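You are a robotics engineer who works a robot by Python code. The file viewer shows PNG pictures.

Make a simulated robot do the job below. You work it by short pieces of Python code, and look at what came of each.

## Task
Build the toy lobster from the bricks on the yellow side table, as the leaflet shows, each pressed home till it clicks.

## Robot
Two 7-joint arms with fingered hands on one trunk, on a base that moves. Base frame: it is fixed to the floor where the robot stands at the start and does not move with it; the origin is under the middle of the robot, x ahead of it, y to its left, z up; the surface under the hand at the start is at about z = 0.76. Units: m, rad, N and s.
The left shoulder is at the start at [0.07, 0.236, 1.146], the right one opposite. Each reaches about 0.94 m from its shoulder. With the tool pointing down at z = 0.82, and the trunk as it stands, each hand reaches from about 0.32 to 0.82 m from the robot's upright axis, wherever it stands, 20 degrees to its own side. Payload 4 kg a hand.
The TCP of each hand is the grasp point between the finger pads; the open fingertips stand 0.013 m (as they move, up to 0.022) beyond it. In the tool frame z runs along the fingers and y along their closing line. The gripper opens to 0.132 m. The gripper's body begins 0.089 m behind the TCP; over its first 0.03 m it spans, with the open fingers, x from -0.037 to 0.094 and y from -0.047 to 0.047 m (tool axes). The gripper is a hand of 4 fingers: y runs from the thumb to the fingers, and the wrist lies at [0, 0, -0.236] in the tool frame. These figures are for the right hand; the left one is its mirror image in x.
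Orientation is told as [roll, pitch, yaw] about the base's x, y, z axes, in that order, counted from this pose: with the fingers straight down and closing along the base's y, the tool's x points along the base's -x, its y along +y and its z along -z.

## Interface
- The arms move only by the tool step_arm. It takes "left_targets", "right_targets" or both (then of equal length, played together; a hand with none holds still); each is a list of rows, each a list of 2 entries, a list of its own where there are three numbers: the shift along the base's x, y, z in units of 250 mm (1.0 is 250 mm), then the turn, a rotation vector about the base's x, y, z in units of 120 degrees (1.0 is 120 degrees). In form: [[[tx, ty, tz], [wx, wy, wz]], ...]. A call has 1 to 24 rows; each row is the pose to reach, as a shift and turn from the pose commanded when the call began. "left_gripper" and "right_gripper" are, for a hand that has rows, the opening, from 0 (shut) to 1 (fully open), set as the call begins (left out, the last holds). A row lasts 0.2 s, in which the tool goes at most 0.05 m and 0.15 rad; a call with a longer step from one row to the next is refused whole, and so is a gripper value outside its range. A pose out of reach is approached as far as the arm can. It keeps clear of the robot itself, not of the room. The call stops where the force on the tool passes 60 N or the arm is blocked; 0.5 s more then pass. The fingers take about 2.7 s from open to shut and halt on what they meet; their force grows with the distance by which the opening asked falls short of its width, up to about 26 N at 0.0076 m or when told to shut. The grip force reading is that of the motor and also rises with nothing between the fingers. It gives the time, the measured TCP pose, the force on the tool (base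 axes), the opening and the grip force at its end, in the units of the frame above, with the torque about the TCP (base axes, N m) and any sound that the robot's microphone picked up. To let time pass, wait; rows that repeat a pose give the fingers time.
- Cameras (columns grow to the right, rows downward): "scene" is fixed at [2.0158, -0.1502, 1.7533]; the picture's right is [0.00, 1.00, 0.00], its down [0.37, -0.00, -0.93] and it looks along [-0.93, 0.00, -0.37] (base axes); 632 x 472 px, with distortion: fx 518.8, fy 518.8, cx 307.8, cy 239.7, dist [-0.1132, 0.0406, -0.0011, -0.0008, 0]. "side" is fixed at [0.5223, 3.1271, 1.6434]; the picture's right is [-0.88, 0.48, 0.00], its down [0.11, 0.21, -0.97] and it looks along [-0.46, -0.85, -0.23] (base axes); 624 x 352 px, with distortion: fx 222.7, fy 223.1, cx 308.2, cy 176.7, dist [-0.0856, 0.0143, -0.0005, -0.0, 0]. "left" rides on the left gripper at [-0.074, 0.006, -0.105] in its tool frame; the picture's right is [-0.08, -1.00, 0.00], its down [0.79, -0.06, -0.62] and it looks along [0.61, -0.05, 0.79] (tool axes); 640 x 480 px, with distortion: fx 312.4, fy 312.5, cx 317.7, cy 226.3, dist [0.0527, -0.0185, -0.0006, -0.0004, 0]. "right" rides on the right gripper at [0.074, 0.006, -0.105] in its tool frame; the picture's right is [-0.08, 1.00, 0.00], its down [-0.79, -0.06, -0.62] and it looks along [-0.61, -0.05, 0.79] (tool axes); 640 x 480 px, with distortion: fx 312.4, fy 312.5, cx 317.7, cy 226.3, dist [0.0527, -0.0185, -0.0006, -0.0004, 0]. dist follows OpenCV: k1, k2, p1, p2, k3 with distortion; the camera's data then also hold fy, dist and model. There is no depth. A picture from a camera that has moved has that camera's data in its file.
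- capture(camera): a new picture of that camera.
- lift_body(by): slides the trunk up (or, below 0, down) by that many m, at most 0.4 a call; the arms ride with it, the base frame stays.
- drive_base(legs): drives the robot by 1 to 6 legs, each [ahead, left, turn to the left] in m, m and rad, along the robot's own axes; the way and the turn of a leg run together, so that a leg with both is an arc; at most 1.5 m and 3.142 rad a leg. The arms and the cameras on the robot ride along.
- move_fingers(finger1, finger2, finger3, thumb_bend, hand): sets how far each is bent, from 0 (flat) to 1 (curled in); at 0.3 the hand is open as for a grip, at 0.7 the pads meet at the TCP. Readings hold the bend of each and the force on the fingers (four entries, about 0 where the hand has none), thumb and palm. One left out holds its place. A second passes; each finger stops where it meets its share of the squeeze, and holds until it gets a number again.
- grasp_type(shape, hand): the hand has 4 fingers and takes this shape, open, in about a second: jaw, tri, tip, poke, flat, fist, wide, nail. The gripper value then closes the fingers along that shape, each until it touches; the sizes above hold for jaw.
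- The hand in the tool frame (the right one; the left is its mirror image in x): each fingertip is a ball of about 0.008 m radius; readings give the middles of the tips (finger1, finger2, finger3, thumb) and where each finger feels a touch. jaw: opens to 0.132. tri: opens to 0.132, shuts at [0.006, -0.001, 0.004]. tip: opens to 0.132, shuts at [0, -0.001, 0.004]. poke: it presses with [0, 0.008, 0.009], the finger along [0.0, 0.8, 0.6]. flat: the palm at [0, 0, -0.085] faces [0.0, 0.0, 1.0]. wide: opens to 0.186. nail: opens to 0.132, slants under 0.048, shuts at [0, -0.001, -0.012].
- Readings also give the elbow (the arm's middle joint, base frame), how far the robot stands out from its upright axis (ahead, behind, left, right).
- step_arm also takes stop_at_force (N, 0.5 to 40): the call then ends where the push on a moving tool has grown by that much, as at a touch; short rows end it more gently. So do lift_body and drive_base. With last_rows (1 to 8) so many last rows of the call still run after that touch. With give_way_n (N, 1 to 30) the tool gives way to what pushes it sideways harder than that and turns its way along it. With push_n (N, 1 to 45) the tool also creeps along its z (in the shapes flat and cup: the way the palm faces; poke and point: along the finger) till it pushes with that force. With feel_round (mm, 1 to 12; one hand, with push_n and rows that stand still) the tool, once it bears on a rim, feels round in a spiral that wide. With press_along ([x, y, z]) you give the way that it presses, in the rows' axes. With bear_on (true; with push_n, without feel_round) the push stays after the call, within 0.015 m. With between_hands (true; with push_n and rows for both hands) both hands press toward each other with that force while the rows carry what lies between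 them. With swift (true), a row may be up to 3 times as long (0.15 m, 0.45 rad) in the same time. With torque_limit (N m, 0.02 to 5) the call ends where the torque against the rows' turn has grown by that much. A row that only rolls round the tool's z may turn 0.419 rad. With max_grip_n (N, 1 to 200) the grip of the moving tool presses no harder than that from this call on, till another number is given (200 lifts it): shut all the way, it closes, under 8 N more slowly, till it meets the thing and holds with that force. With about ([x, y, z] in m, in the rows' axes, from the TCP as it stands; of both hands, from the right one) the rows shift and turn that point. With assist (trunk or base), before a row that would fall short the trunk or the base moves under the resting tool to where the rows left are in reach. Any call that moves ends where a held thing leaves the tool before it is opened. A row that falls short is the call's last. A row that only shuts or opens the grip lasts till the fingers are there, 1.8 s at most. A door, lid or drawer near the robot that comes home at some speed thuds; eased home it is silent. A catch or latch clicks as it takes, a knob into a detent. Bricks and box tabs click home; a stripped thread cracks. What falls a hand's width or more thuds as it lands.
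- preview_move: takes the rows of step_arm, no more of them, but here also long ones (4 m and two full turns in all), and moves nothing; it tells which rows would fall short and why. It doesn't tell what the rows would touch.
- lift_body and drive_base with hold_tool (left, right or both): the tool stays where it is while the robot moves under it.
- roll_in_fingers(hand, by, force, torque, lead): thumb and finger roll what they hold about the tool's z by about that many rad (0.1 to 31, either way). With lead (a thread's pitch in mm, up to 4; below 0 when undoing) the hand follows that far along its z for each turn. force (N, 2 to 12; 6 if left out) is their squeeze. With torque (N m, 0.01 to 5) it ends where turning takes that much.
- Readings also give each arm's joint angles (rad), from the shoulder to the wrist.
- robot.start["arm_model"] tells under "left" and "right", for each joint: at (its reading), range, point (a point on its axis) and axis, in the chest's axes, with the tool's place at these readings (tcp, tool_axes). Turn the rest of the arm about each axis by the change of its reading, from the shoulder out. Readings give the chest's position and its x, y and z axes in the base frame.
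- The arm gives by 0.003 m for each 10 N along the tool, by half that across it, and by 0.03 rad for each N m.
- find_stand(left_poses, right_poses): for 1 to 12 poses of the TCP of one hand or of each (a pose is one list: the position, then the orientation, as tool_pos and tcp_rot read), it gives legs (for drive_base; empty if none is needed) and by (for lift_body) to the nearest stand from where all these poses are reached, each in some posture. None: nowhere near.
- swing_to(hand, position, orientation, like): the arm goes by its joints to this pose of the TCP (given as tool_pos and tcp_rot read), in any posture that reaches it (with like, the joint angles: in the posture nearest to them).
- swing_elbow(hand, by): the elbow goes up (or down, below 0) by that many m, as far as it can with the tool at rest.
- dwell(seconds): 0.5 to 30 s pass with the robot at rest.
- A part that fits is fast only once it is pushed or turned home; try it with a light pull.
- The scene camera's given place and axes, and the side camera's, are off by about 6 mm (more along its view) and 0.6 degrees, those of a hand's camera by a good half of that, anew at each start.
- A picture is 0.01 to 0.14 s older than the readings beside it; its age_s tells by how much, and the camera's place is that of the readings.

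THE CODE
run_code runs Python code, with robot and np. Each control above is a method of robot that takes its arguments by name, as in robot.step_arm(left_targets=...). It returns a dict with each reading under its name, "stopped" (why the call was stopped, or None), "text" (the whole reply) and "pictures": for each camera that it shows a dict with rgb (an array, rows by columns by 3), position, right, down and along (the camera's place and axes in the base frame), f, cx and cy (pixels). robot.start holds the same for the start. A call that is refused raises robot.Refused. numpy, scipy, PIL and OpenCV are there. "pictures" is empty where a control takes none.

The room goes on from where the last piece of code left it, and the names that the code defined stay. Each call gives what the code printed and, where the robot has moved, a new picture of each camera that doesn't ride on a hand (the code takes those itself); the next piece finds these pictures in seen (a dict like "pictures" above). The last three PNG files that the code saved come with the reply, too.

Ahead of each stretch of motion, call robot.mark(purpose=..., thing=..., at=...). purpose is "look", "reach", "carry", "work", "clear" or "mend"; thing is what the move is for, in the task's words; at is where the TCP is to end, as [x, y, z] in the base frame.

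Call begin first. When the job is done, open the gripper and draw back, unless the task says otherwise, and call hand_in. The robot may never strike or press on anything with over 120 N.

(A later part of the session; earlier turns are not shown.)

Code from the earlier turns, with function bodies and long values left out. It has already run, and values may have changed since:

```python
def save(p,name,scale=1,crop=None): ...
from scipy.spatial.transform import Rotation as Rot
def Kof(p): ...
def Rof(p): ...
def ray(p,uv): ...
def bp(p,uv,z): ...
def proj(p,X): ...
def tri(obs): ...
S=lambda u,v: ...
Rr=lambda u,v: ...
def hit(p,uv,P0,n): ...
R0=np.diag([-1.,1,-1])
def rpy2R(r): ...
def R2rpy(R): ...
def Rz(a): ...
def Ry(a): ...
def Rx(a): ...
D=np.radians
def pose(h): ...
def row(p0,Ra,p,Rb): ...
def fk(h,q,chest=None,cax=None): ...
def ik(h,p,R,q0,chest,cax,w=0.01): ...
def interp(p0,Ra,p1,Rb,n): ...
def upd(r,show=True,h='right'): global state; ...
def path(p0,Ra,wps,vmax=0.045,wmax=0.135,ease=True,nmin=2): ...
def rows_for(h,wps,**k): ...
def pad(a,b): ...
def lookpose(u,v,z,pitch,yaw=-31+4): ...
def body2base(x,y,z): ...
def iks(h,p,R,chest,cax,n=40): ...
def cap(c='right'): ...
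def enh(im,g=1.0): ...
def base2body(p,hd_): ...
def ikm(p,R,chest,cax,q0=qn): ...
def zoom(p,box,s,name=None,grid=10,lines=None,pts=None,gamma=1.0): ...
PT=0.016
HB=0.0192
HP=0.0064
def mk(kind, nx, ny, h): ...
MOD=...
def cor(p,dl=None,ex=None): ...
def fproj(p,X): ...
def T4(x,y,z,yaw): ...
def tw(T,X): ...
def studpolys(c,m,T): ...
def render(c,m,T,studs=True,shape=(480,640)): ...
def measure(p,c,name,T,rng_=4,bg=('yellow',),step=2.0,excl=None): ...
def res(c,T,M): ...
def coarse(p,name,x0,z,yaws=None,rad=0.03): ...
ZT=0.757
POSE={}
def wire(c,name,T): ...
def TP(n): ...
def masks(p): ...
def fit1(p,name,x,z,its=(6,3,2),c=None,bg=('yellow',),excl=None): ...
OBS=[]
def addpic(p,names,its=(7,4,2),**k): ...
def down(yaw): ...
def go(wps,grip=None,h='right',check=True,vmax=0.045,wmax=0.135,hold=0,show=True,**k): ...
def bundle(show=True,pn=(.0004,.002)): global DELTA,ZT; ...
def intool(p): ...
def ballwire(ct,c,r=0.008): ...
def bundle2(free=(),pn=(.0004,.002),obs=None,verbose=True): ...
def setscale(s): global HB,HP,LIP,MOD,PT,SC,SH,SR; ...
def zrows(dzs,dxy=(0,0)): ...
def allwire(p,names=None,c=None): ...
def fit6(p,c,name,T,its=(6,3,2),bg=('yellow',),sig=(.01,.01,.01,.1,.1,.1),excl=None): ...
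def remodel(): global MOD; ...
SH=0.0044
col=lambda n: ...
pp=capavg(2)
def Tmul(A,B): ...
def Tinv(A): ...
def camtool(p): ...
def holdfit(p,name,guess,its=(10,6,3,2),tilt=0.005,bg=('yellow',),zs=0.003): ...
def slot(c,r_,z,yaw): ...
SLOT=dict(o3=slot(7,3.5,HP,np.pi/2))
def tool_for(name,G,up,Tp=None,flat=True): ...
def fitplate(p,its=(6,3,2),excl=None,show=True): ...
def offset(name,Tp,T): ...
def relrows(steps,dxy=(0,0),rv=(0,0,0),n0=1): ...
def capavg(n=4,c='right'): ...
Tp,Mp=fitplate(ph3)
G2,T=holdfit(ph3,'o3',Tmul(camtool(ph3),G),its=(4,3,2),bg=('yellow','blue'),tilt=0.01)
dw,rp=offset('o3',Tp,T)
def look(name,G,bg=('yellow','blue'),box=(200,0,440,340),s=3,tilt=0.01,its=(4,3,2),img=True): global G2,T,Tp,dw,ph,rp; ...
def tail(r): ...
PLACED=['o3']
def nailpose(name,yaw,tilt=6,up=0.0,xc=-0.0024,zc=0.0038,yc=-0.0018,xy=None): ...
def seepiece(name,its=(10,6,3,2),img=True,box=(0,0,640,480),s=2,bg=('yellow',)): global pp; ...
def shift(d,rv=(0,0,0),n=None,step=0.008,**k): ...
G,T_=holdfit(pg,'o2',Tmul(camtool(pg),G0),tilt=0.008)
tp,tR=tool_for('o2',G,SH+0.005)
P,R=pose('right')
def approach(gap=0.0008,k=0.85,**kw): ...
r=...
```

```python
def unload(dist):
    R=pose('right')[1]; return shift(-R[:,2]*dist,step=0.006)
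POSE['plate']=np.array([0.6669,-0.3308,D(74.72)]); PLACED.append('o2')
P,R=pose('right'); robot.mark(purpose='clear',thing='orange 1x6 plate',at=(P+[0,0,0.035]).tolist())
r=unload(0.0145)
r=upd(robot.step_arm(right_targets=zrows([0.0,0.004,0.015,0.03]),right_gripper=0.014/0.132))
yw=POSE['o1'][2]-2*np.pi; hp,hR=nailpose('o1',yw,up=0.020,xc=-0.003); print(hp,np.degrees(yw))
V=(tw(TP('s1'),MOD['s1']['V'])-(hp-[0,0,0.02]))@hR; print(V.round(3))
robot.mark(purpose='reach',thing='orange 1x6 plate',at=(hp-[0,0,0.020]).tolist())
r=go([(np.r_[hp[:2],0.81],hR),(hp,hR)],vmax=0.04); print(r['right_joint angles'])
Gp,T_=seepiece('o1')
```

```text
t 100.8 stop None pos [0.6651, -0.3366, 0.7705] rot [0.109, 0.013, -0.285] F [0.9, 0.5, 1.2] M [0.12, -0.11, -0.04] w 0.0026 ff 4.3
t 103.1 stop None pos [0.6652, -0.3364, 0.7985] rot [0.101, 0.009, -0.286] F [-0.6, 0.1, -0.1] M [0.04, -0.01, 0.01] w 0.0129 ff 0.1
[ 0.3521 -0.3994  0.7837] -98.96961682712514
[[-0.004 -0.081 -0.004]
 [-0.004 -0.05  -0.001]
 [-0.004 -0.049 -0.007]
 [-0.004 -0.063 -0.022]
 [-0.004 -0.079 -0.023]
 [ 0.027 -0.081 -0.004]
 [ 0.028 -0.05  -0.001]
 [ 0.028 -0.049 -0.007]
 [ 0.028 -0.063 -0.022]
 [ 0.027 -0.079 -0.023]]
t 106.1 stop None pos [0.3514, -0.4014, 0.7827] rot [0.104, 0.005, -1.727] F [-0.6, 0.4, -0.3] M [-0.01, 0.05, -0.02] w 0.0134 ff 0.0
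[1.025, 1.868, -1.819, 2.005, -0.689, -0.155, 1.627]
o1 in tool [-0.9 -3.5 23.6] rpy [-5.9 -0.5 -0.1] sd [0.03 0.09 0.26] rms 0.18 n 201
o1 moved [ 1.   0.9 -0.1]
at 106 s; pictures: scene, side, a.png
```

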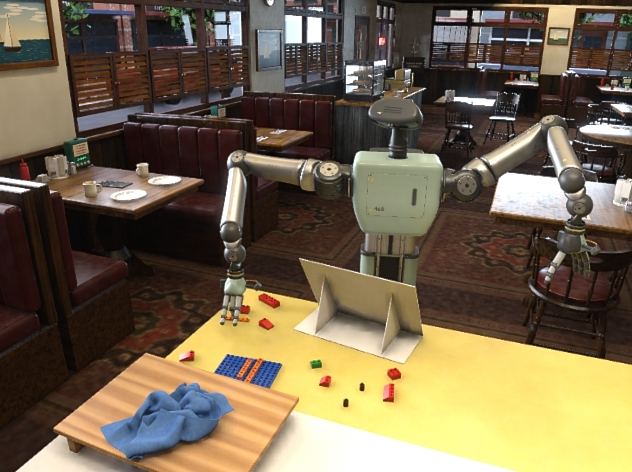

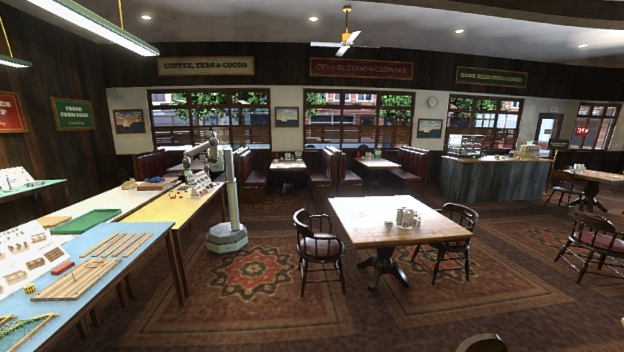

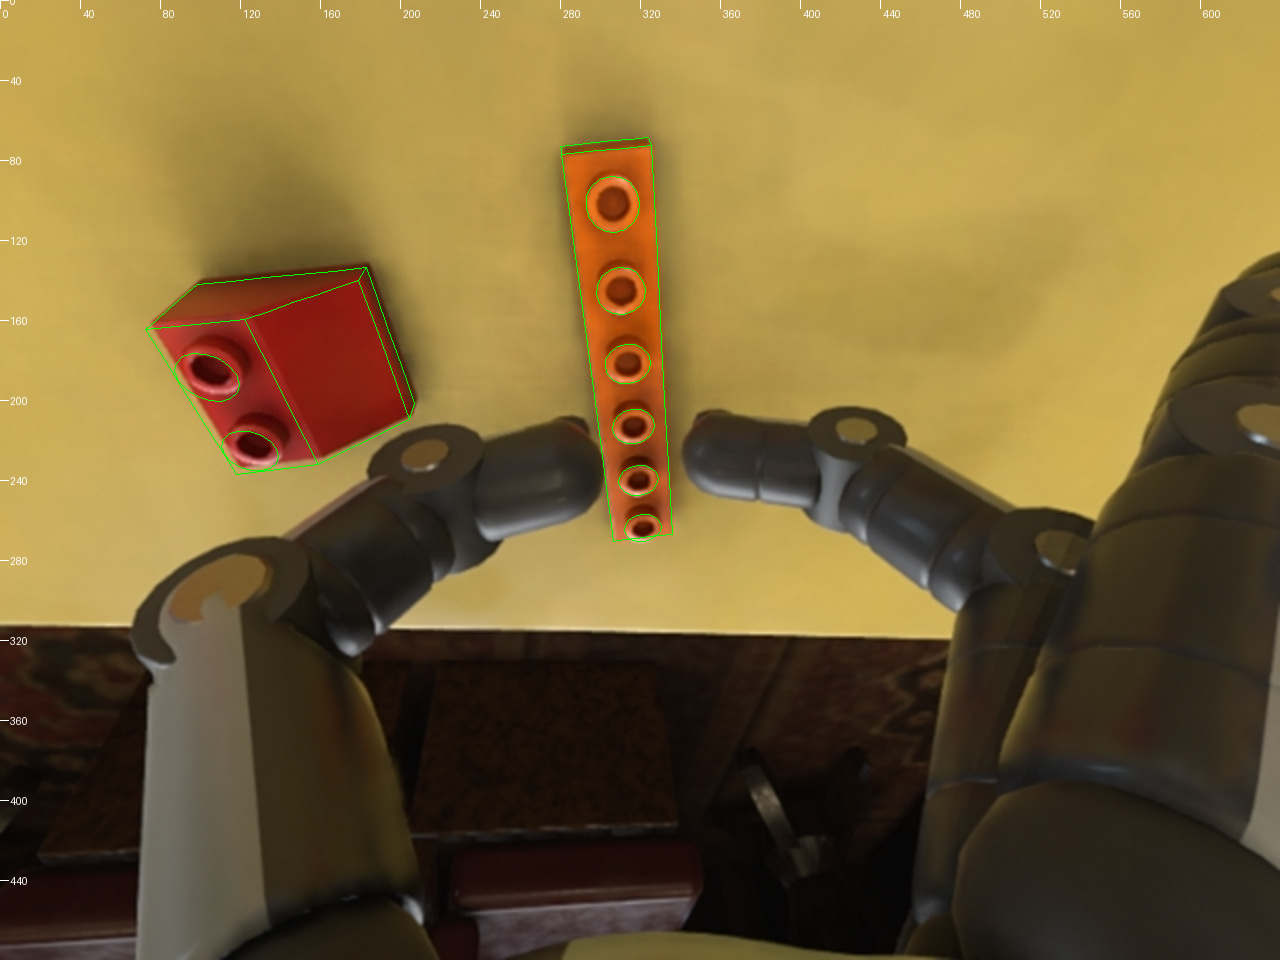

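```python
xs,_=fit1(pp,'s1',POSE['s1'],ZT,(6,3,2)); print('s1',xs,POSE['s1']); POSE['s1']=xs
want=np.array([-0.0028,-0.0018,0.0037])
Rt=camtool(pp)[0]; r=shift(Rt@(Gp[1]-want))
Gp,T_=seepiece('o1',img=False); e=Gp[1]-want
if abs(e[0])>0.0009 or abs(e[2])>0.0007 or abs(e[1])>0.002:
    r=shift(camtool(pp)[0]@e); Gp,T_=seepiece('o1',img=False); e=Gp[1]-want
assert abs(e[0])<0.0015 and abs(e[2])<0.0012
r=upd(robot.step_arm(right_targets=zrows([0.0]),right_gripper=0.0,max_grip_n=5)); print(r['right_finger forces'],r.get('right_touch'),r['right_fingertips'])
pg=capavg(2); G0,T_=holdfit(pg,'o1',TP('o1'),tilt=0.003,zs=0.001)
robot.mark(purpose='carry',thing='orange 1x6 plate',at=[0.656,-0.367,0.77])
r=upd(robot.step_arm(right_targets=zrows([0.005,0.012]))); print(r['right_finger forces'],r.get('right_touch'))
pg=capavg(3); G,T_=holdfit(pg,'o1',Tmul(camtool(pg),G0),tilt=0.008)
zoom(pg,(160,20,480,340),2,'a.png',grid=20,gamma=0.8)
```

```text
s1 [ 0.2908 -0.3766 -0.153 ] [ 0.2895 -0.3776 -0.1556]
t 107.4 stop None pos [0.3522, -0.3986, 0.7644] rot [0.104, 0.003, -1.727] F [0.8, -0.6, 0.2] M [0.0, -0.04, 0.0] w 0.0134 ff 0.0
o1 in tool [-3.5 -2.6  4.3] rpy [-6.  -0.4 -0.1] sd [0.03 0.08 0.22] rms 0.18 n 198
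o1 moved [-0.5 -0.2  0.1]
t 108.7 stop None pos [0.3521, -0.3986, 0.7645] rot [0.104, 0.003, -1.727] F [-0.9, -0.3, 0.0] M [0.01, 0.01, -0.02] w 0.0029 ff 5.0
[0.0, 4.3, 0.0, 0.1, 4.5, 0.0] [None, [0.0041, 0.0025, -0.0042], None, [0.0049, -0.0072, -0.0044]] [[0.0227, 0.0925, -0.0051], [0.0005, 0.0081, -0.0115], [-0.023, 0.0917, -0.004], [0.0005, -0.0128, -0.0124]]
o1 in tool [-3.1 -2.6  4.2] rpy [-6.  -0.3  1.1] sd [0.03 0.08 0.22] rms 0.21 n 164
t 109.6 stop None pos [0.3528, -0.3991, 0.7763] rot [0.106, 0.003, -1.727] F [-1.1, -0.2, -0.9] M [0.0, -0.02, 0.04] w 0.0029 ff 4.8
[0.0, 4.3, 0.0, 0.0, 4.2, 0.0] [None, [0.0038, 0.0014, -0.0044], None, [0.0051, -0.0072, -0.0031]]
o1 in tool [-3.2 -2.5  4.3] rpy [-5.8 -0.6  1. ] sd [0.05 0.1  0.22] rms 0.23 n 174
at 110 s; pictures: scene, side, a.png
```

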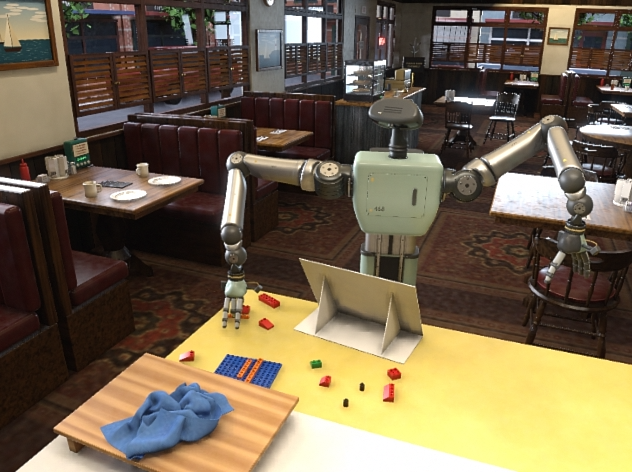

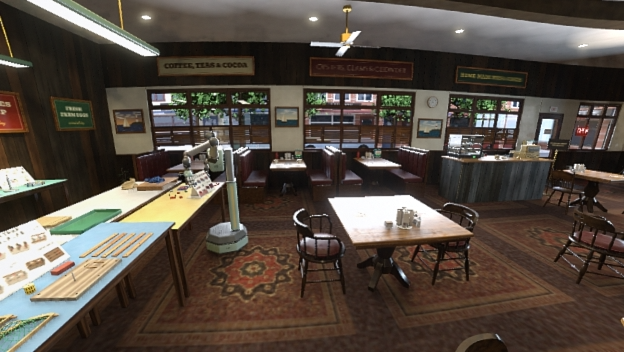

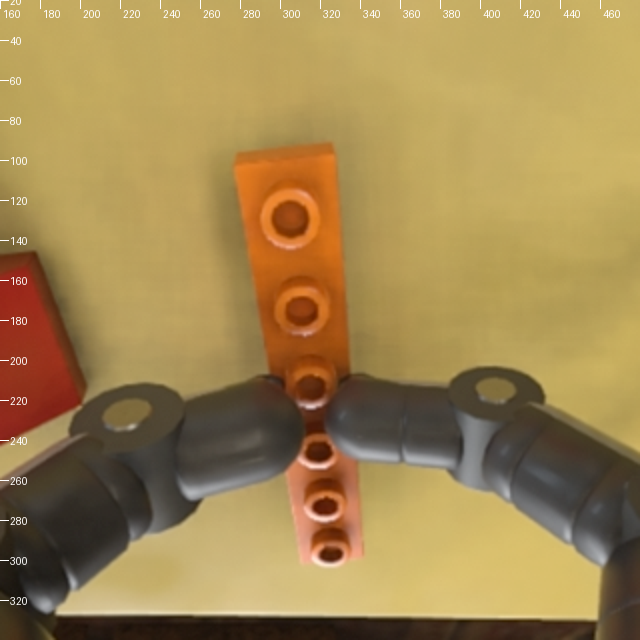

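```python
POSE['o1_0']=POSE.pop('o1'); OBS[:]=[(p,'o1_0' if n=='o1' else n,M) for p,n,M in OBS]
tp,tR=tool_for('o1',G,SH+0.004); print(tp,np.degrees(R2rpy(tR)))
P,R=pose('right')
r=go([(np.r_[P[:2],0.80],R),(np.r_[tp[:2],0.803],tR),(tp,tR)],vmax=0.028,wmax=0.12); print(r['right_finger forces'],r['right_fingertips'])
look('o1',G,img=False)
r=approach(gap=0.0006,k=0.95); look('o1',G2,img=False)
if np.linalg.norm(dw[:2])>0.0006 or abs(rp[2])>D(0.6):
    r=shift([-dw[0],-dw[1],-max(0,dw[2]-SH-0.0003)],(0,0,-rp[2]*0.8)); look('o1',G2,img=False)
if np.linalg.norm(dw[:2])<0.0007 and abs(rp[2])<D(0.7):
    robot.mark(purpose='work',thing='orange 1x6 plate',at=(pose('right')[0]-[0,0,0.005]).tolist())
    r=upd(robot.step_arm(right_targets=zrows([0.0]*10),push_n=28)); print(r['right_finger forces'],r.get('right_touch')); tail(r)
look('o1',G2,its=(10,6,3,2),box=(100,0,560,340),s=2)
```

```text
[ 0.654  -0.3661  0.779 ] [  5.7621   0.6731 -16.2412]
t 113.1 stop None pos [0.6535, -0.3664, 0.7787] rot [0.097, 0.009, -0.286] F [0.5, -0.6, -0.1] M [-0.03, 0.0, -0.03] w 0.0025 ff 4.7
[0.0, 3.8, 0.0, 0.0, 3.8, 0.0] [[0.0229, 0.0826, 0.0024], [0.0005, 0.0081, -0.0115], [-0.023, 0.0826, 0.0017], [0.0005, -0.0128, -0.0124]]
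plate [ 0.6668 -0.33    0.7605] [-0.16  0.06 74.58] sd [0.04 0.11 0.17 1.89 2.07 0.64] rms 0.28 n 221
o1 in tool [-2.6 -2.4  3.3] rpy [-5.5  1.1  0.1] sd [0.1  0.06 0.24] rms 0.27 n 162
o1 off slot (local mm) [-0.64  0.55  8.33] rpy [ 0.21  1.78 -0.8 ] world [-0.49  0.72  8.32]
t 113.7 stop None pos [0.655, -0.3672, 0.7762] rot [0.097, 0.011, -0.271] F [-0.1, 0.9, -0.7] M [0.02, -0.01, -0.01] w 0.0025 ff 4.6
plate [ 0.6669 -0.3302  0.7603] [-0.04 -0.07 74.7 ] sd [0.04 0.1  0.13 1.64 2.06 0.69] rms 0.29 n 225
o1 in tool [-2.5 -2.3  3.1] rpy [-5.1  1.3  0.1] sd [0.1  0.06 0.25] rms 0.28 n 161
o1 off slot (local mm) [ 0.52 -0.27  6.37] rpy [ 0.54  1.95 -0.06] world [ 0.43 -0.4   6.37]
t 116.0 stop None pos [0.6551, -0.3661, 0.7669] rot [0.113, -0.001, -0.273] F [-4.3, -6.5, 27.5] M [0.57, -0.07, 0.09] w 0.0068 ff 5.2
[3.6, 13.3, 3.7, 0.0, 22.7, 0.0] [[0.0232, 0.0819, 0.0069], [0.0022, 0.0034, -0.0046], [-0.0248, 0.0825, 0.0061], [0.0055, -0.0072, -0.006]]
['heard: click']
plate [ 0.6673 -0.3309  0.761 ] [-0.04  0.03 74.91] sd [0.03 0.11 0.16 1.97 1.93 0.57] rms 0.36 n 281
o1 in tool [-2.6 -1.5  0.4] rpy [-5.3  0.3  0.6] sd [0.1  0.06 0.2 ] rms 0.18 n 170
o1 off slot (local mm) [-0.38  0.19  0.9 ] rpy [1.21 0.47 0.  ] world [-0.32  0.28  0.9 ]
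at 116 s; pictures: scene, side, a.png
```

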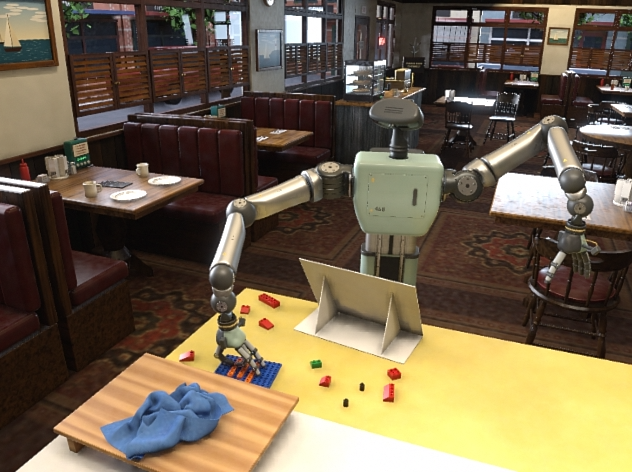

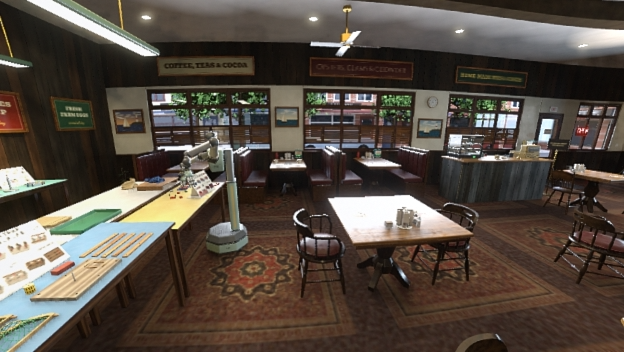

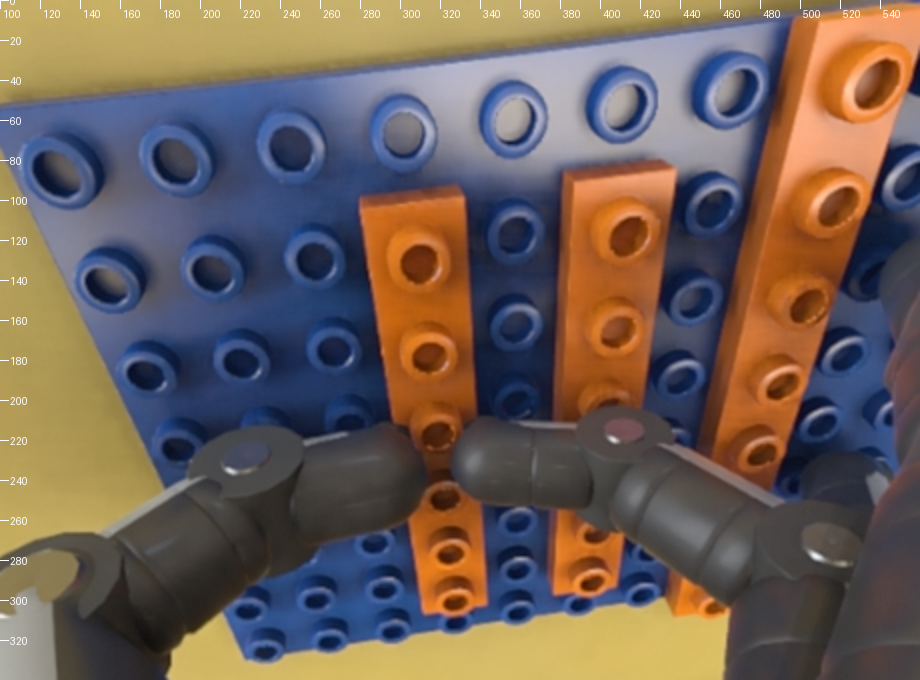

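```python
PLACED.append('o1')
P,R=pose('right'); robot.mark(purpose='clear',thing='orange 1x6 plate',at=(P+[0,0,0.04]).tolist())
r=unload(0.0145)
r=upd(robot.step_arm(right_targets=zrows([0.0,0.004,0.018,0.045]),right_gripper=0.014/0.132))
def pinchpose(name,loc,yaw,tilt,want,up=0.0):
    R=Rz(yaw)@Rx(D(tilt))@R0
    return tw(TP(name),loc)-R@np.array(want)+[0,0,up],R
yw=POSE['s5'][2]+np.pi/2-2*np.pi
loc=np.array([-PT/2,-PT/2,HB]); want=np.array([0.005,-0.0016,-0.0026])
hp,hR=pinchpose('s5',loc,yw,6,want,0.022); print(hp,np.degrees(yw),hR.T@(tw(TP('s5'),[0,0,HB])-hp))
robot.mark(purpose='reach',thing='red 2x4 slope (tail)',at=(hp-[0,0,0.022]).tolist())
r=go([(np.r_[hp[:2]-[0.01,0.04],0.825],hR),(hp,hR)],vmax=0.045); print(r['right_joint angles'],r['right_elbow'])
Gp,T_=seepiece('s5'); print(tw(Gp,loc))
```

```text
t 117.0 stop None pos [0.656, -0.3667, 0.7704] rot [0.103, 0.009, -0.273] F [0.4, -1.3, 1.2] M [0.17, -0.04, 0.04] w 0.0025 ff 5.0
t 119.1 stop None pos [0.6548, -0.3647, 0.8147] rot [0.101, 0.008, -0.272] F [-0.3, -0.3, -0.1] M [0.0, 0.0, 0.0] w 0.0135 ff 0.1
[0.7799 0.1106 0.7983] -9.741118012137402 [-0.0029 -0.0118  0.0185]
t 122.2 stop None pos [0.782, 0.1103, 0.7983] rot [0.103, 0.008, -0.172] F [0.4, 0.6, -0.3] M [0.03, -0.02, -0.01] w 0.0134 ff 0.2
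[1.332, 0.065, -1.667, 0.969, -1.262, -0.07, 0.929] [0.5642, -0.1002, 1.1788]
s5 in tool [ -2.4 -13.9  36.5] rpy [  0.4  -5.9 -90. ] sd [0.08 0.05 0.19] rms 0.16 n 120
s5 moved [-0.2 -0.1  0. ]
[ 0.0056 -0.0041  0.0185]
at 122 s; pictures: scene, side, a.png
```

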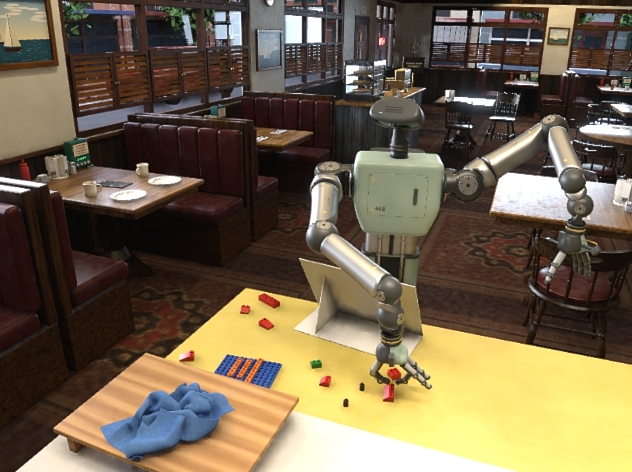

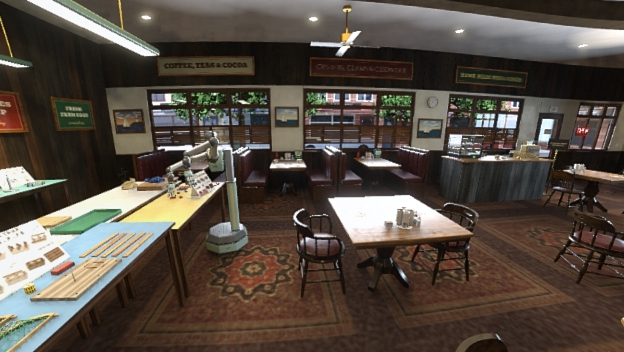

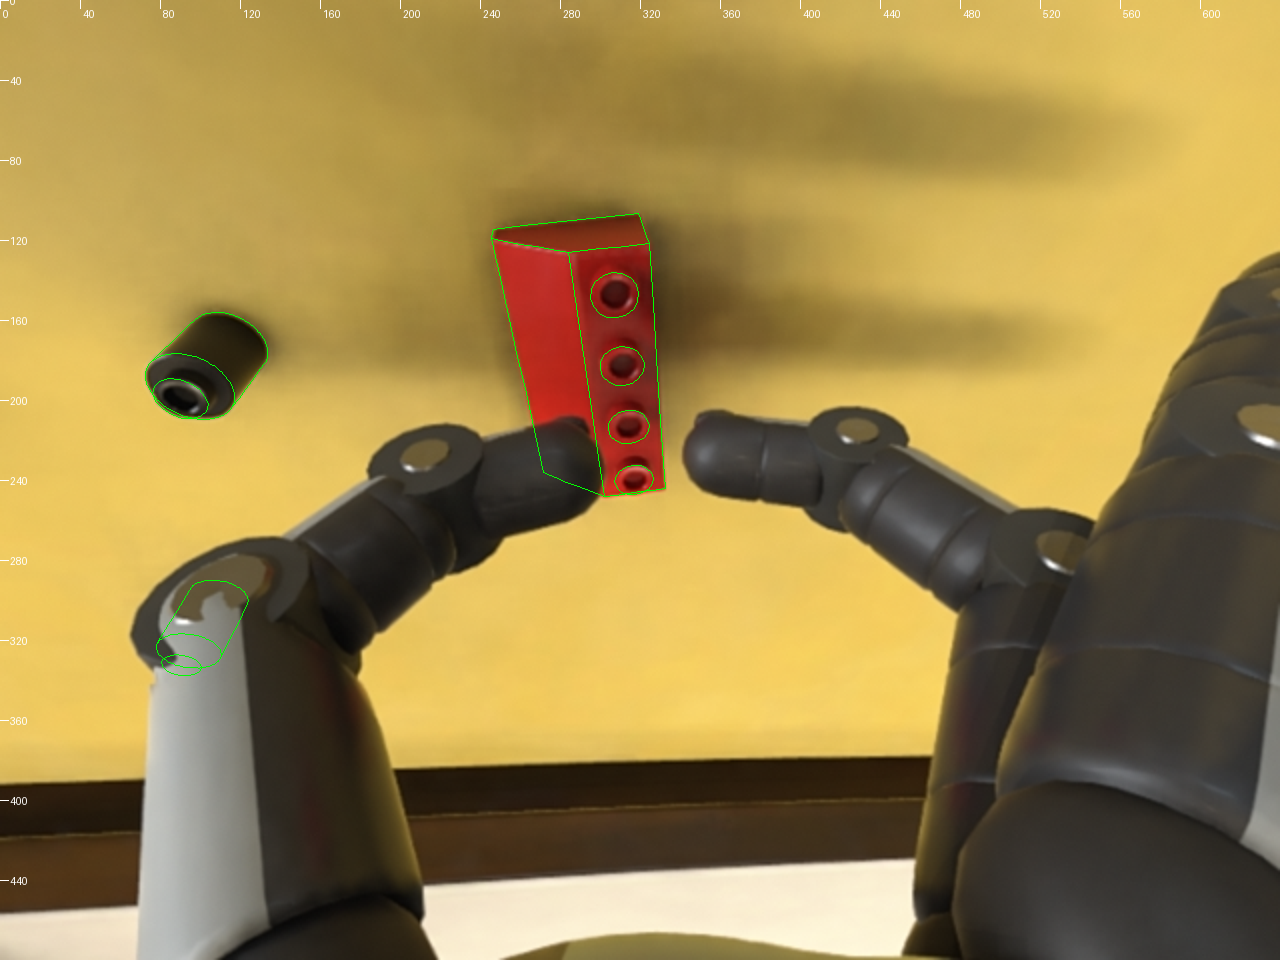

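```python
def pick(name,loc,want,thing,dest,force=5,tol=(0.0009,0.002,0.0007)):
    global Gp,T_,G0,G,pg,r
    r=shift(camtool(pp)[0]@(tw(Gp,loc)-want))
    Gp,T_=seepiece(name,img=False); e=tw(Gp,loc)-want; print('err',(e*1000).round(1))
    if np.any(np.abs(e)>tol):
        r=shift(camtool(pp)[0]@e); Gp,T_=seepiece(name,img=False); e=tw(Gp,loc)-want; print('err',(e*1000).round(1))
    assert abs(e[0])<0.0016 and abs(e[2])<0.0012 and abs(e[1])<0.003
    r=upd(robot.step_arm(right_targets=zrows([0.0]),right_gripper=0.0,max_grip_n=force)); print(r['right_finger forces'],r.get('right_touch'),r['right_fingertips'])
    pg=capavg(2); G0,T_=holdfit(pg,name,TP(name),tilt=0.01,zs=0.001)
    assert r['right_finger forces'][1]>2 and r['right_finger forces'][4]>2
    robot.mark(purpose='carry',thing=thing,at=list(dest))
    r=upd(robot.step_arm(right_targets=zrows([0.005,0.012]))); print(r['right_finger forces'],r.get('right_touch'))
    pg=capavg(3); G,T_=holdfit(pg,name,Tmul(camtool(pg),G0),tilt=0.02)
    zoom(pg,(180,60,460,330),3,'a.png',grid=20,gamma=0.8,lines=wire(cor(pg),name,T_))
    POSE[name+'_0']=POSE.pop(name); OBS[:]=[(p,name+'_0' if n==name else n,M) for p,n,M in OBS]
SLOT['s5']=slot(0.5,3.5,HP,np.pi); SLOT['b26']=slot(4.5,3.5,2*HP,0)
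def dest(name,loc): return tw(Tmul(TP('plate'),SLOT[name]),loc).round(4).tolist()
pick('s5',loc,want,'red 2x4 slope (tail)',dest('s5',loc))
```

```text
t 124.1 stop None pos [0.7798, 0.1078, 0.7767] rot [0.103, 0.006, -0.172] F [-0.1, 0.5, -0.1] M [0.01, 0.01, -0.01] w 0.0134 ff 0.1
s5 in tool [-3.8 -9.4 16.5] rpy [  0.4  -6.1 -90. ] sd [0.08 0.05 0.14] rms 0.17 n 107
s5 moved [ 1.3 -0.6  0.3]
err [-0.8  2.1  1.1]
t 124.6 stop None pos [0.7803, 0.1113, 0.7759] rot [0.103, 0.006, -0.172] F [0.4, -0.2, -0.1] M [0.02, 0.02, 0.0] w 0.0134 ff 0.1
s5 in tool [ -3.4 -11.   15.2] rpy [  0.3  -6.1 -90. ] sd [0.11 0.05 0.15] rms 0.17 n 88
s5 moved [1.1 1.2 0.2]
err [-0.4  0.5 -0.2]
t 125.9 stop None pos [0.7803, 0.1112, 0.776] rot [0.103, 0.006, -0.172] F [-0.2, 0.2, 0.6] M [-0.02, 0.01, 0.03] w 0.004 ff 5.4
[0.1, 4.1, 0.1, 0.0, 4.3, 0.1] [None, [0.004, 0.0034, -0.0036], None, [0.0051, -0.0065, -0.0047]] [[0.023, 0.0935, -0.0046], [0.0002, 0.0091, -0.0102], [-0.0233, 0.0932, -0.004], [-0.0006, -0.0139, -0.0129]]
s5 in tool [ -3.2 -11.2  15.3] rpy [  0.2  -6.4 -88.4] sd [0.11 0.07 0.19] rms 0.15 n 83
t 126.7 stop None pos [0.7803, 0.1115, 0.7886] rot [0.103, 0.006, -0.172] F [0.1, 0.1, 0.3] M [-0.03, 0.0, -0.01] w 0.0039 ff 5.4
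[0.1, 3.6, 0.0, 0.0, 3.5, 0.0] [None, [0.0046, 0.003, -0.0041], None, [0.0048, -0.0059, -0.0034]]
s5 in tool [ -3.  -10.9  15.7] rpy [ -0.3  -5.2 -88.6] sd [0.12 0.08 0.21] rms 0.17 n 115
at 127 s; pictures: scene, side, a.png
```

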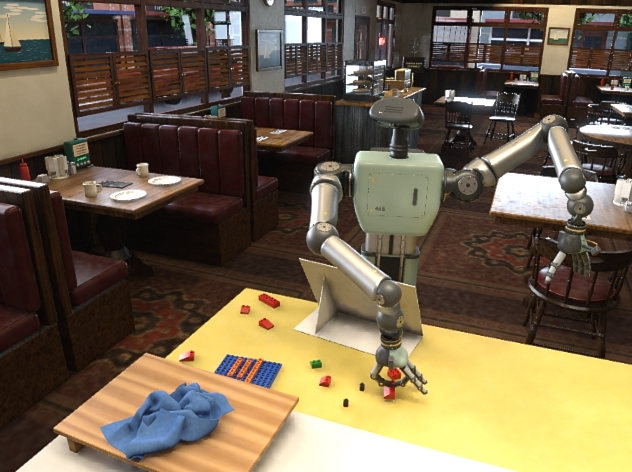

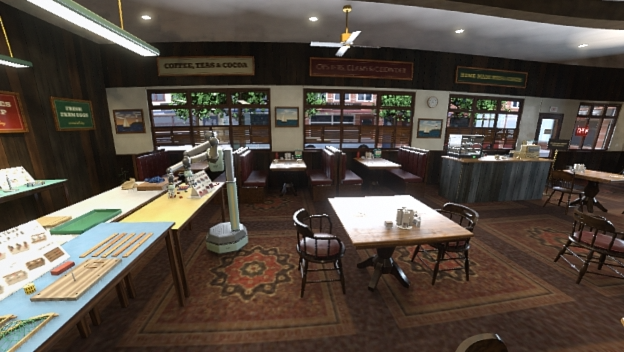

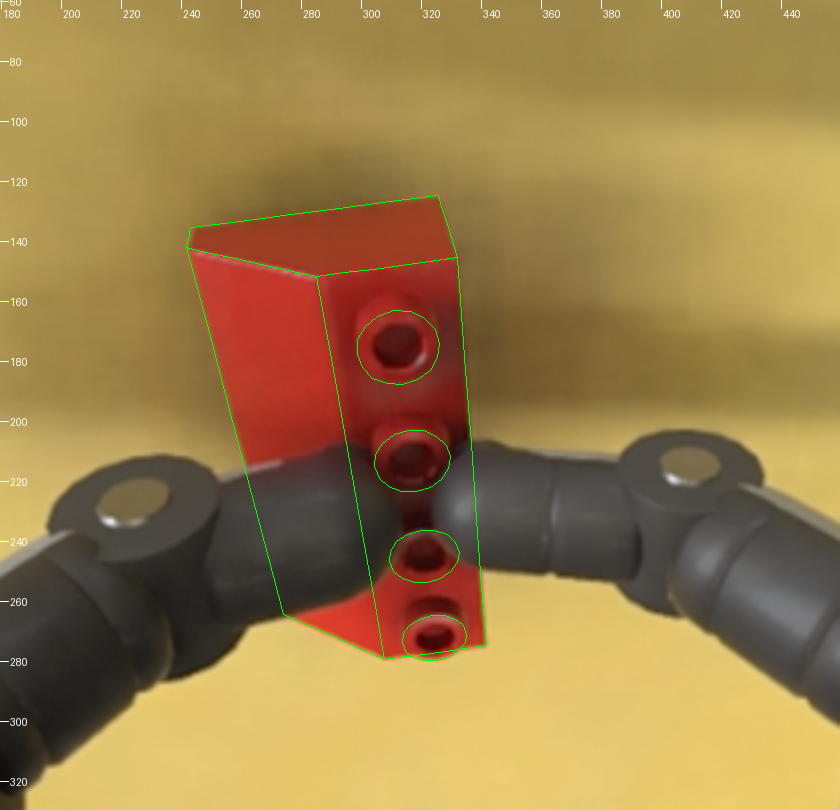

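```python
def carry(name,zmid,gap=0.004,vmax=0.03,via=None):
    global r
    tp,tR=tool_for(name,G,SH+gap); print(tp,np.degrees(R2rpy(tR)))
    P,R=pose('right'); z=max(zmid,tp[2]+0.015)
    wps=[(np.r_[P[:2],z],R)]+(via or [])+[(np.r_[tp[:2],z],tR),(tp,tR)]
    r=go(wps,vmax=vmax,wmax=0.125); print(r['right_finger forces'],r['right_fingertips'])
def align(name,bg=('yellow','blue'),tol=0.0006,atol=0.8):
    global r
    r=approach(gap=0.0006,k=0.95); look(name,G2,img=False,bg=bg)
    if np.linalg.norm(dw[:2])>tol or abs(rp[2])>D(atol):
        r=shift([-dw[0],-dw[1],-max(0,dw[2]-SH-0.0003)],(0,0,-rp[2]*0.8)); look(name,G2,img=False,bg=bg)
    return np.linalg.norm(dw[:2])<tol+0.0002 and abs(rp[2])<D(atol+0.2)
def press(name,thing,F=28,n=10):
    global r
    robot.mark(purpose='work',thing=thing,at=(pose('right')[0]-[0,0,0.005]).tolist())
    r=upd(robot.step_arm(right_targets=zrows([0.0]*n),push_n=F)); print(r['right_finger forces'],r.get('right_touch')); tail(r)
carry('s5',0.82,vmax=0.033)
look('s5',G,box=(60,0,640,360),s=2,tilt=0.02,its=(6,4,3,2))
```

```text
[ 0.6458 -0.3973  0.791 ] [  5.2076  -0.1837 -16.6424]
t 131.6 stop None pos [0.6459, -0.4005, 0.7905] rot [0.088, -0.005, -0.285] F [0.0, -0.5, -0.6] M [-0.01, -0.03, 0.01] w 0.0036 ff 4.6
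[0.0, 3.6, 0.0, 0.0, 3.5, 0.1] [[0.0233, 0.0929, -0.0026], [0.0002, 0.0091, -0.0102], [-0.0226, 0.0906, -0.003], [-0.0006, -0.0139, -0.0129]]
plate [ 0.6674 -0.331   0.7609] [-0.08  0.02 74.9 ] sd [0.06 0.06 0.24 2.29 2.91 0.86] rms 0.21 n 121
s5 in tool [ -1.6 -10.5  16.4] rpy [ -3.8  -3.7 -89.5] sd [0.12 0.1  0.22] rms 0.18 n 116
s5 off slot (local mm) [ 1.56 -2.06  7.31] rpy [-3.51  1.41 -0.75] world [-2.4  -0.97  7.3 ]
at 132 s; pictures: scene, side, a.png
```

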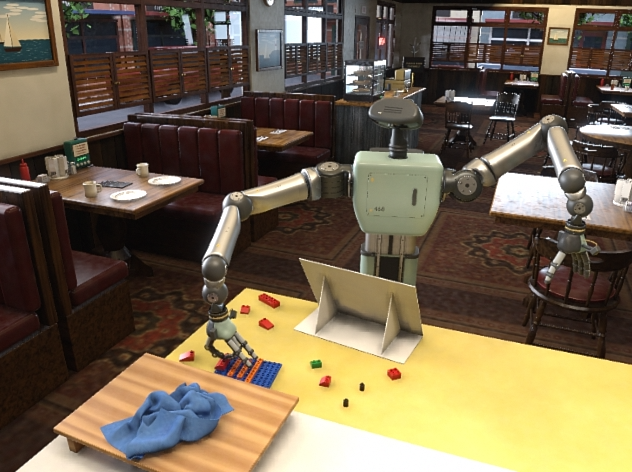

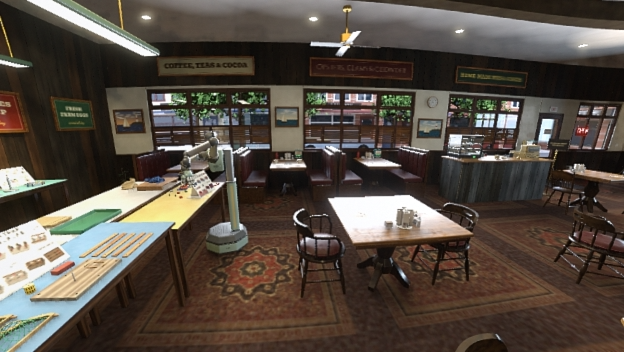

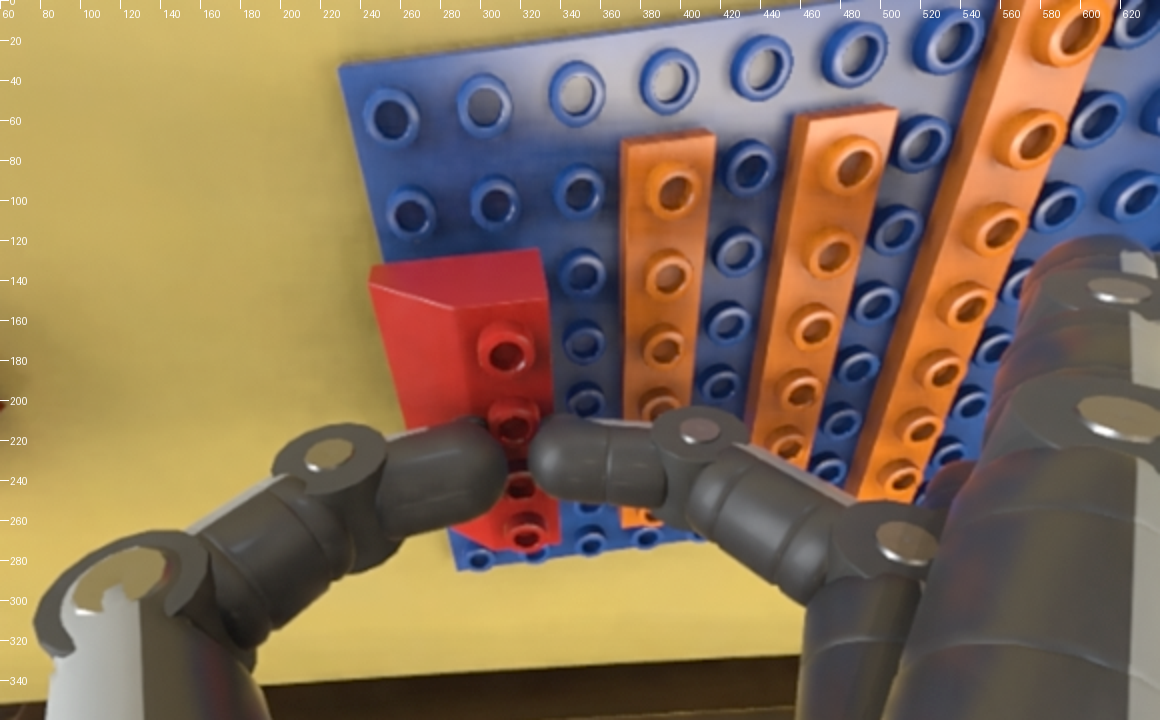

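```python
def offset(name,Tp,T):
    Ts=Tmul(Tp,SLOT[name]); Q=Tmul(Tinv(Ts),T); rp=Rot.from_matrix(Q[0]).as_euler('xyz')
    if MOD[name]['kind']=='round': rp[2]=0; q=Q[1]+Q[0][:,2]*HB-[0,0,HB]
    else: q=tw(Q,loc)-loc
    dw=Ts[0]@q; low=tw(Q,MOD[name]['V'])[:,2].min()
    print(name,'off slot: pinch',(q*1000).round(2),'base',(Q[1]*1000).round(2),'low %.1f'%(low*1000),'rpy',np.degrees(rp).round(2))
    return dw,rp
dw,rp=offset('s5',Tp,T)
r=approach(gap=0.0003,k=0.95); print(r['right_finger forces'])
look('s5',G2,box=(200,20,460,320),s=3,tilt=0.03,its=(6,4,3,2))
```

```text
s5 off slot: pinch [ 1.96 -0.78  7.95] base [ 1.56 -2.06  7.31] low 5.0 rpy [-3.51  1.41 -0.75]
t 132.1 stop None pos [0.6481, -0.3974, 0.7876] rot [0.09, -0.003, -0.279] F [0.4, 1.6, 0.3] M [-0.06, 0.03, 0.01] w 0.0036 ff 5.4
[0.0, 3.5, 0.0, 0.0, 3.6, 0.0]
plate [ 0.6673 -0.3296  0.7598] [-0.03  0.   74.84] sd [0.06 0.06 0.24 2.35 2.91 0.87] rms 0.20 n 128
s5 in tool [ -2.5 -10.6  15.7] rpy [ -1.2  -4.1 -90. ] sd [0.12 0.1  0.22] rms 0.18 n 125
s5 off slot: pinch [-0.37 -0.16  5.67] base [-0.63 -0.6   5.38] low 4.5 rpy [-1.02  1.08 -0.82]
at 132 s; pictures: scene, side, a.png
```

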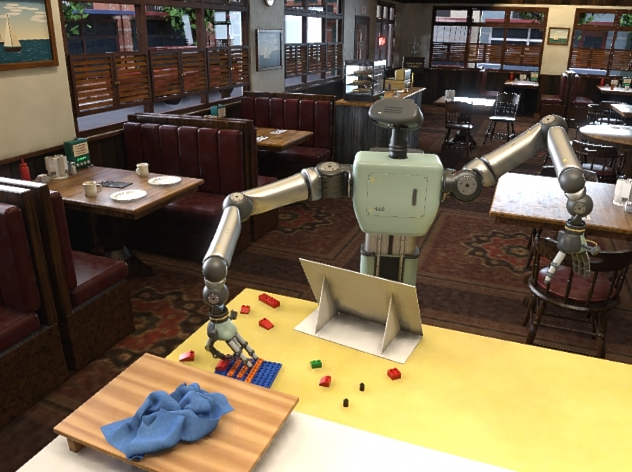

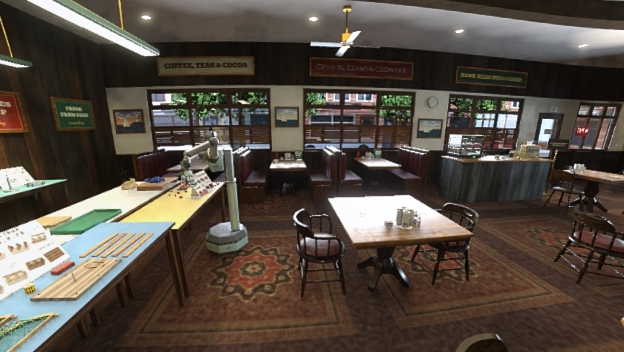

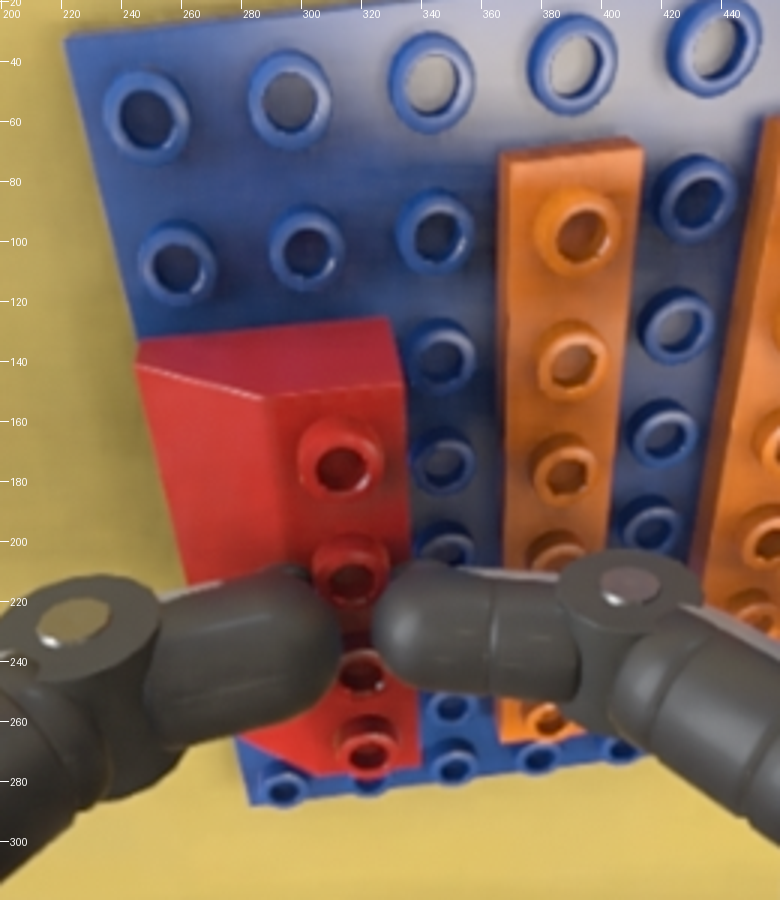

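```python
def press(name,thing,F=28,n=10,comp=(0,0),pre=(0,0),rv=(0,0,0)):
    global r
    robot.mark(purpose='work',thing=thing,at=(pose('right')[0]-[0,0,0.005]).tolist())
    rows=[]
    for i in range(n):
        s=min(1,max(0,(i-0.5)/5)); d=np.array(pre)+np.array(comp)*s
        rows.append([[d[0]/0.25,d[1]/0.25,0],list(np.array(rv)/D(120))])
    r=upd(robot.step_arm(right_targets=rows,push_n=F)); print(r['right_finger forces'],r.get('right_touch')); tail(r)
press('s5','red 2x4 slope (tail)',28,comp=(-0.0006,-0.001),pre=(0.0002,-0.0004),rv=(0,0,D(0.5)))
look('s5',G2,box=(200,20,460,320),s=3,tilt=0.03,its=(10,6,3,2))
```

```text
t 134.3 stop None pos [0.6469, -0.3972, 0.7795] rot [0.086, -0.007, -0.27] F [-3.9, -0.6, 27.4] M [-0.06, 0.08, -0.02] w 0.0104 ff 5.0
[0.1, 17.5, 0.0, 0.0, 24.4, 0.0] [None, [0.0028, 0.0049, -0.0062], None, [0.0054, -0.0074, -0.0091]]
[]
plate [ 0.6673 -0.3305  0.7599] [-0.17 -0.04 74.84] sd [0.04 0.07 0.21 2.03 2.73 0.7 ] rms 0.24 n 152
s5 in tool [ -2.8 -11.4  10. ] rpy [ -0.1 -12.7 -89.8] sd [0.1  0.1  0.18] rms 0.21 n 122
s5 off slot: pinch [-2.24 -0.07  1.32] base [ 0.28 -0.09  2.56] low 0.4 rpy [ 0.06 -7.72 -0.23]
at 134 s; pictures: scene, side, a.png
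```

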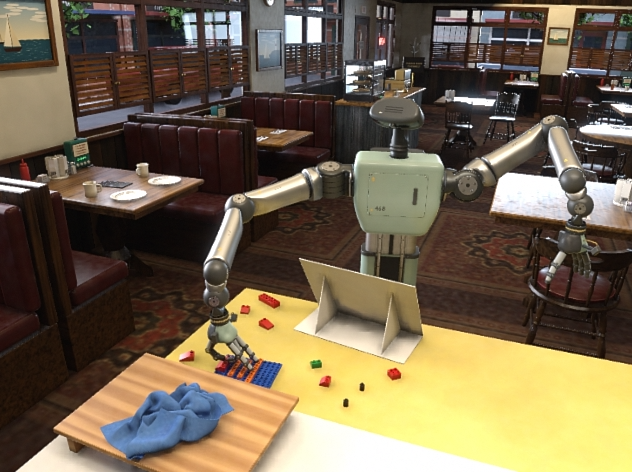

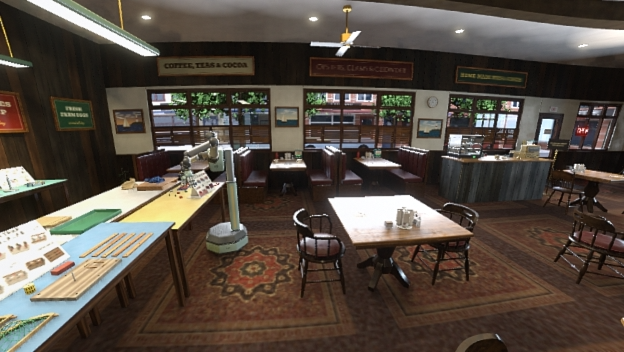

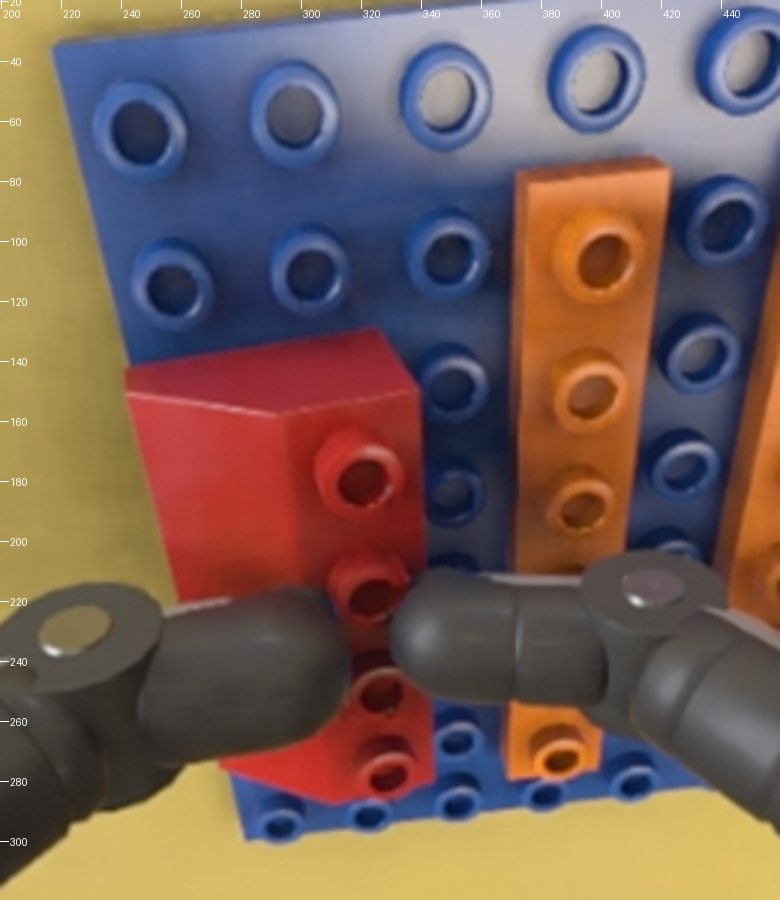

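```python
ea=TP('plate')[0][:,0]; eb=TP('plate')[0][:,1]
rows=[[list(-ea*0.0045*min(1,(i+1)/6)/0.25),[0,0,0]] for i in range(9)]
r=upd(robot.step_arm(right_targets=rows,push_n=30)); print(r['right_finger forces'],r.get('right_touch')); tail(r)
look('s5',G2,box=(200,20,460,320),s=3,tilt=0.06,its=(10,6,3,2))
```

```text
t 136.3 stop None pos [0.6467, -0.3977, 0.778] rot [0.09, -0.008, -0.271] F [-5.6, 4.5, 31.6] M [-0.01, 0.09, 0.04] w 0.0121 ff 5.0
[0.0, 23.8, 0.0, 0.0, 21.1, 0.0] [None, [0.0031, 0.0061, -0.0079], None, [0.0055, -0.0066, -0.0083]]
[]
plate [ 0.6669 -0.3303  0.7607] [-0.17 -0.01 74.92] sd [0.05 0.06 0.21 2.02 2.78 0.73] rms 0.29 n 151
s5 in tool [ -2.8 -10.2   9.3] rpy [ -0.2 -12.8 -89.8] sd [0.1  0.09 0.17] rms 0.18 n 123
s5 off slot: pinch [-2.11 -0.05  1.11] base [ 0.34 -0.06  2.32] low 0.2 rpy [ 0.1  -7.53 -0.23]
at 136 s; pictures: scene, side, a.png
```

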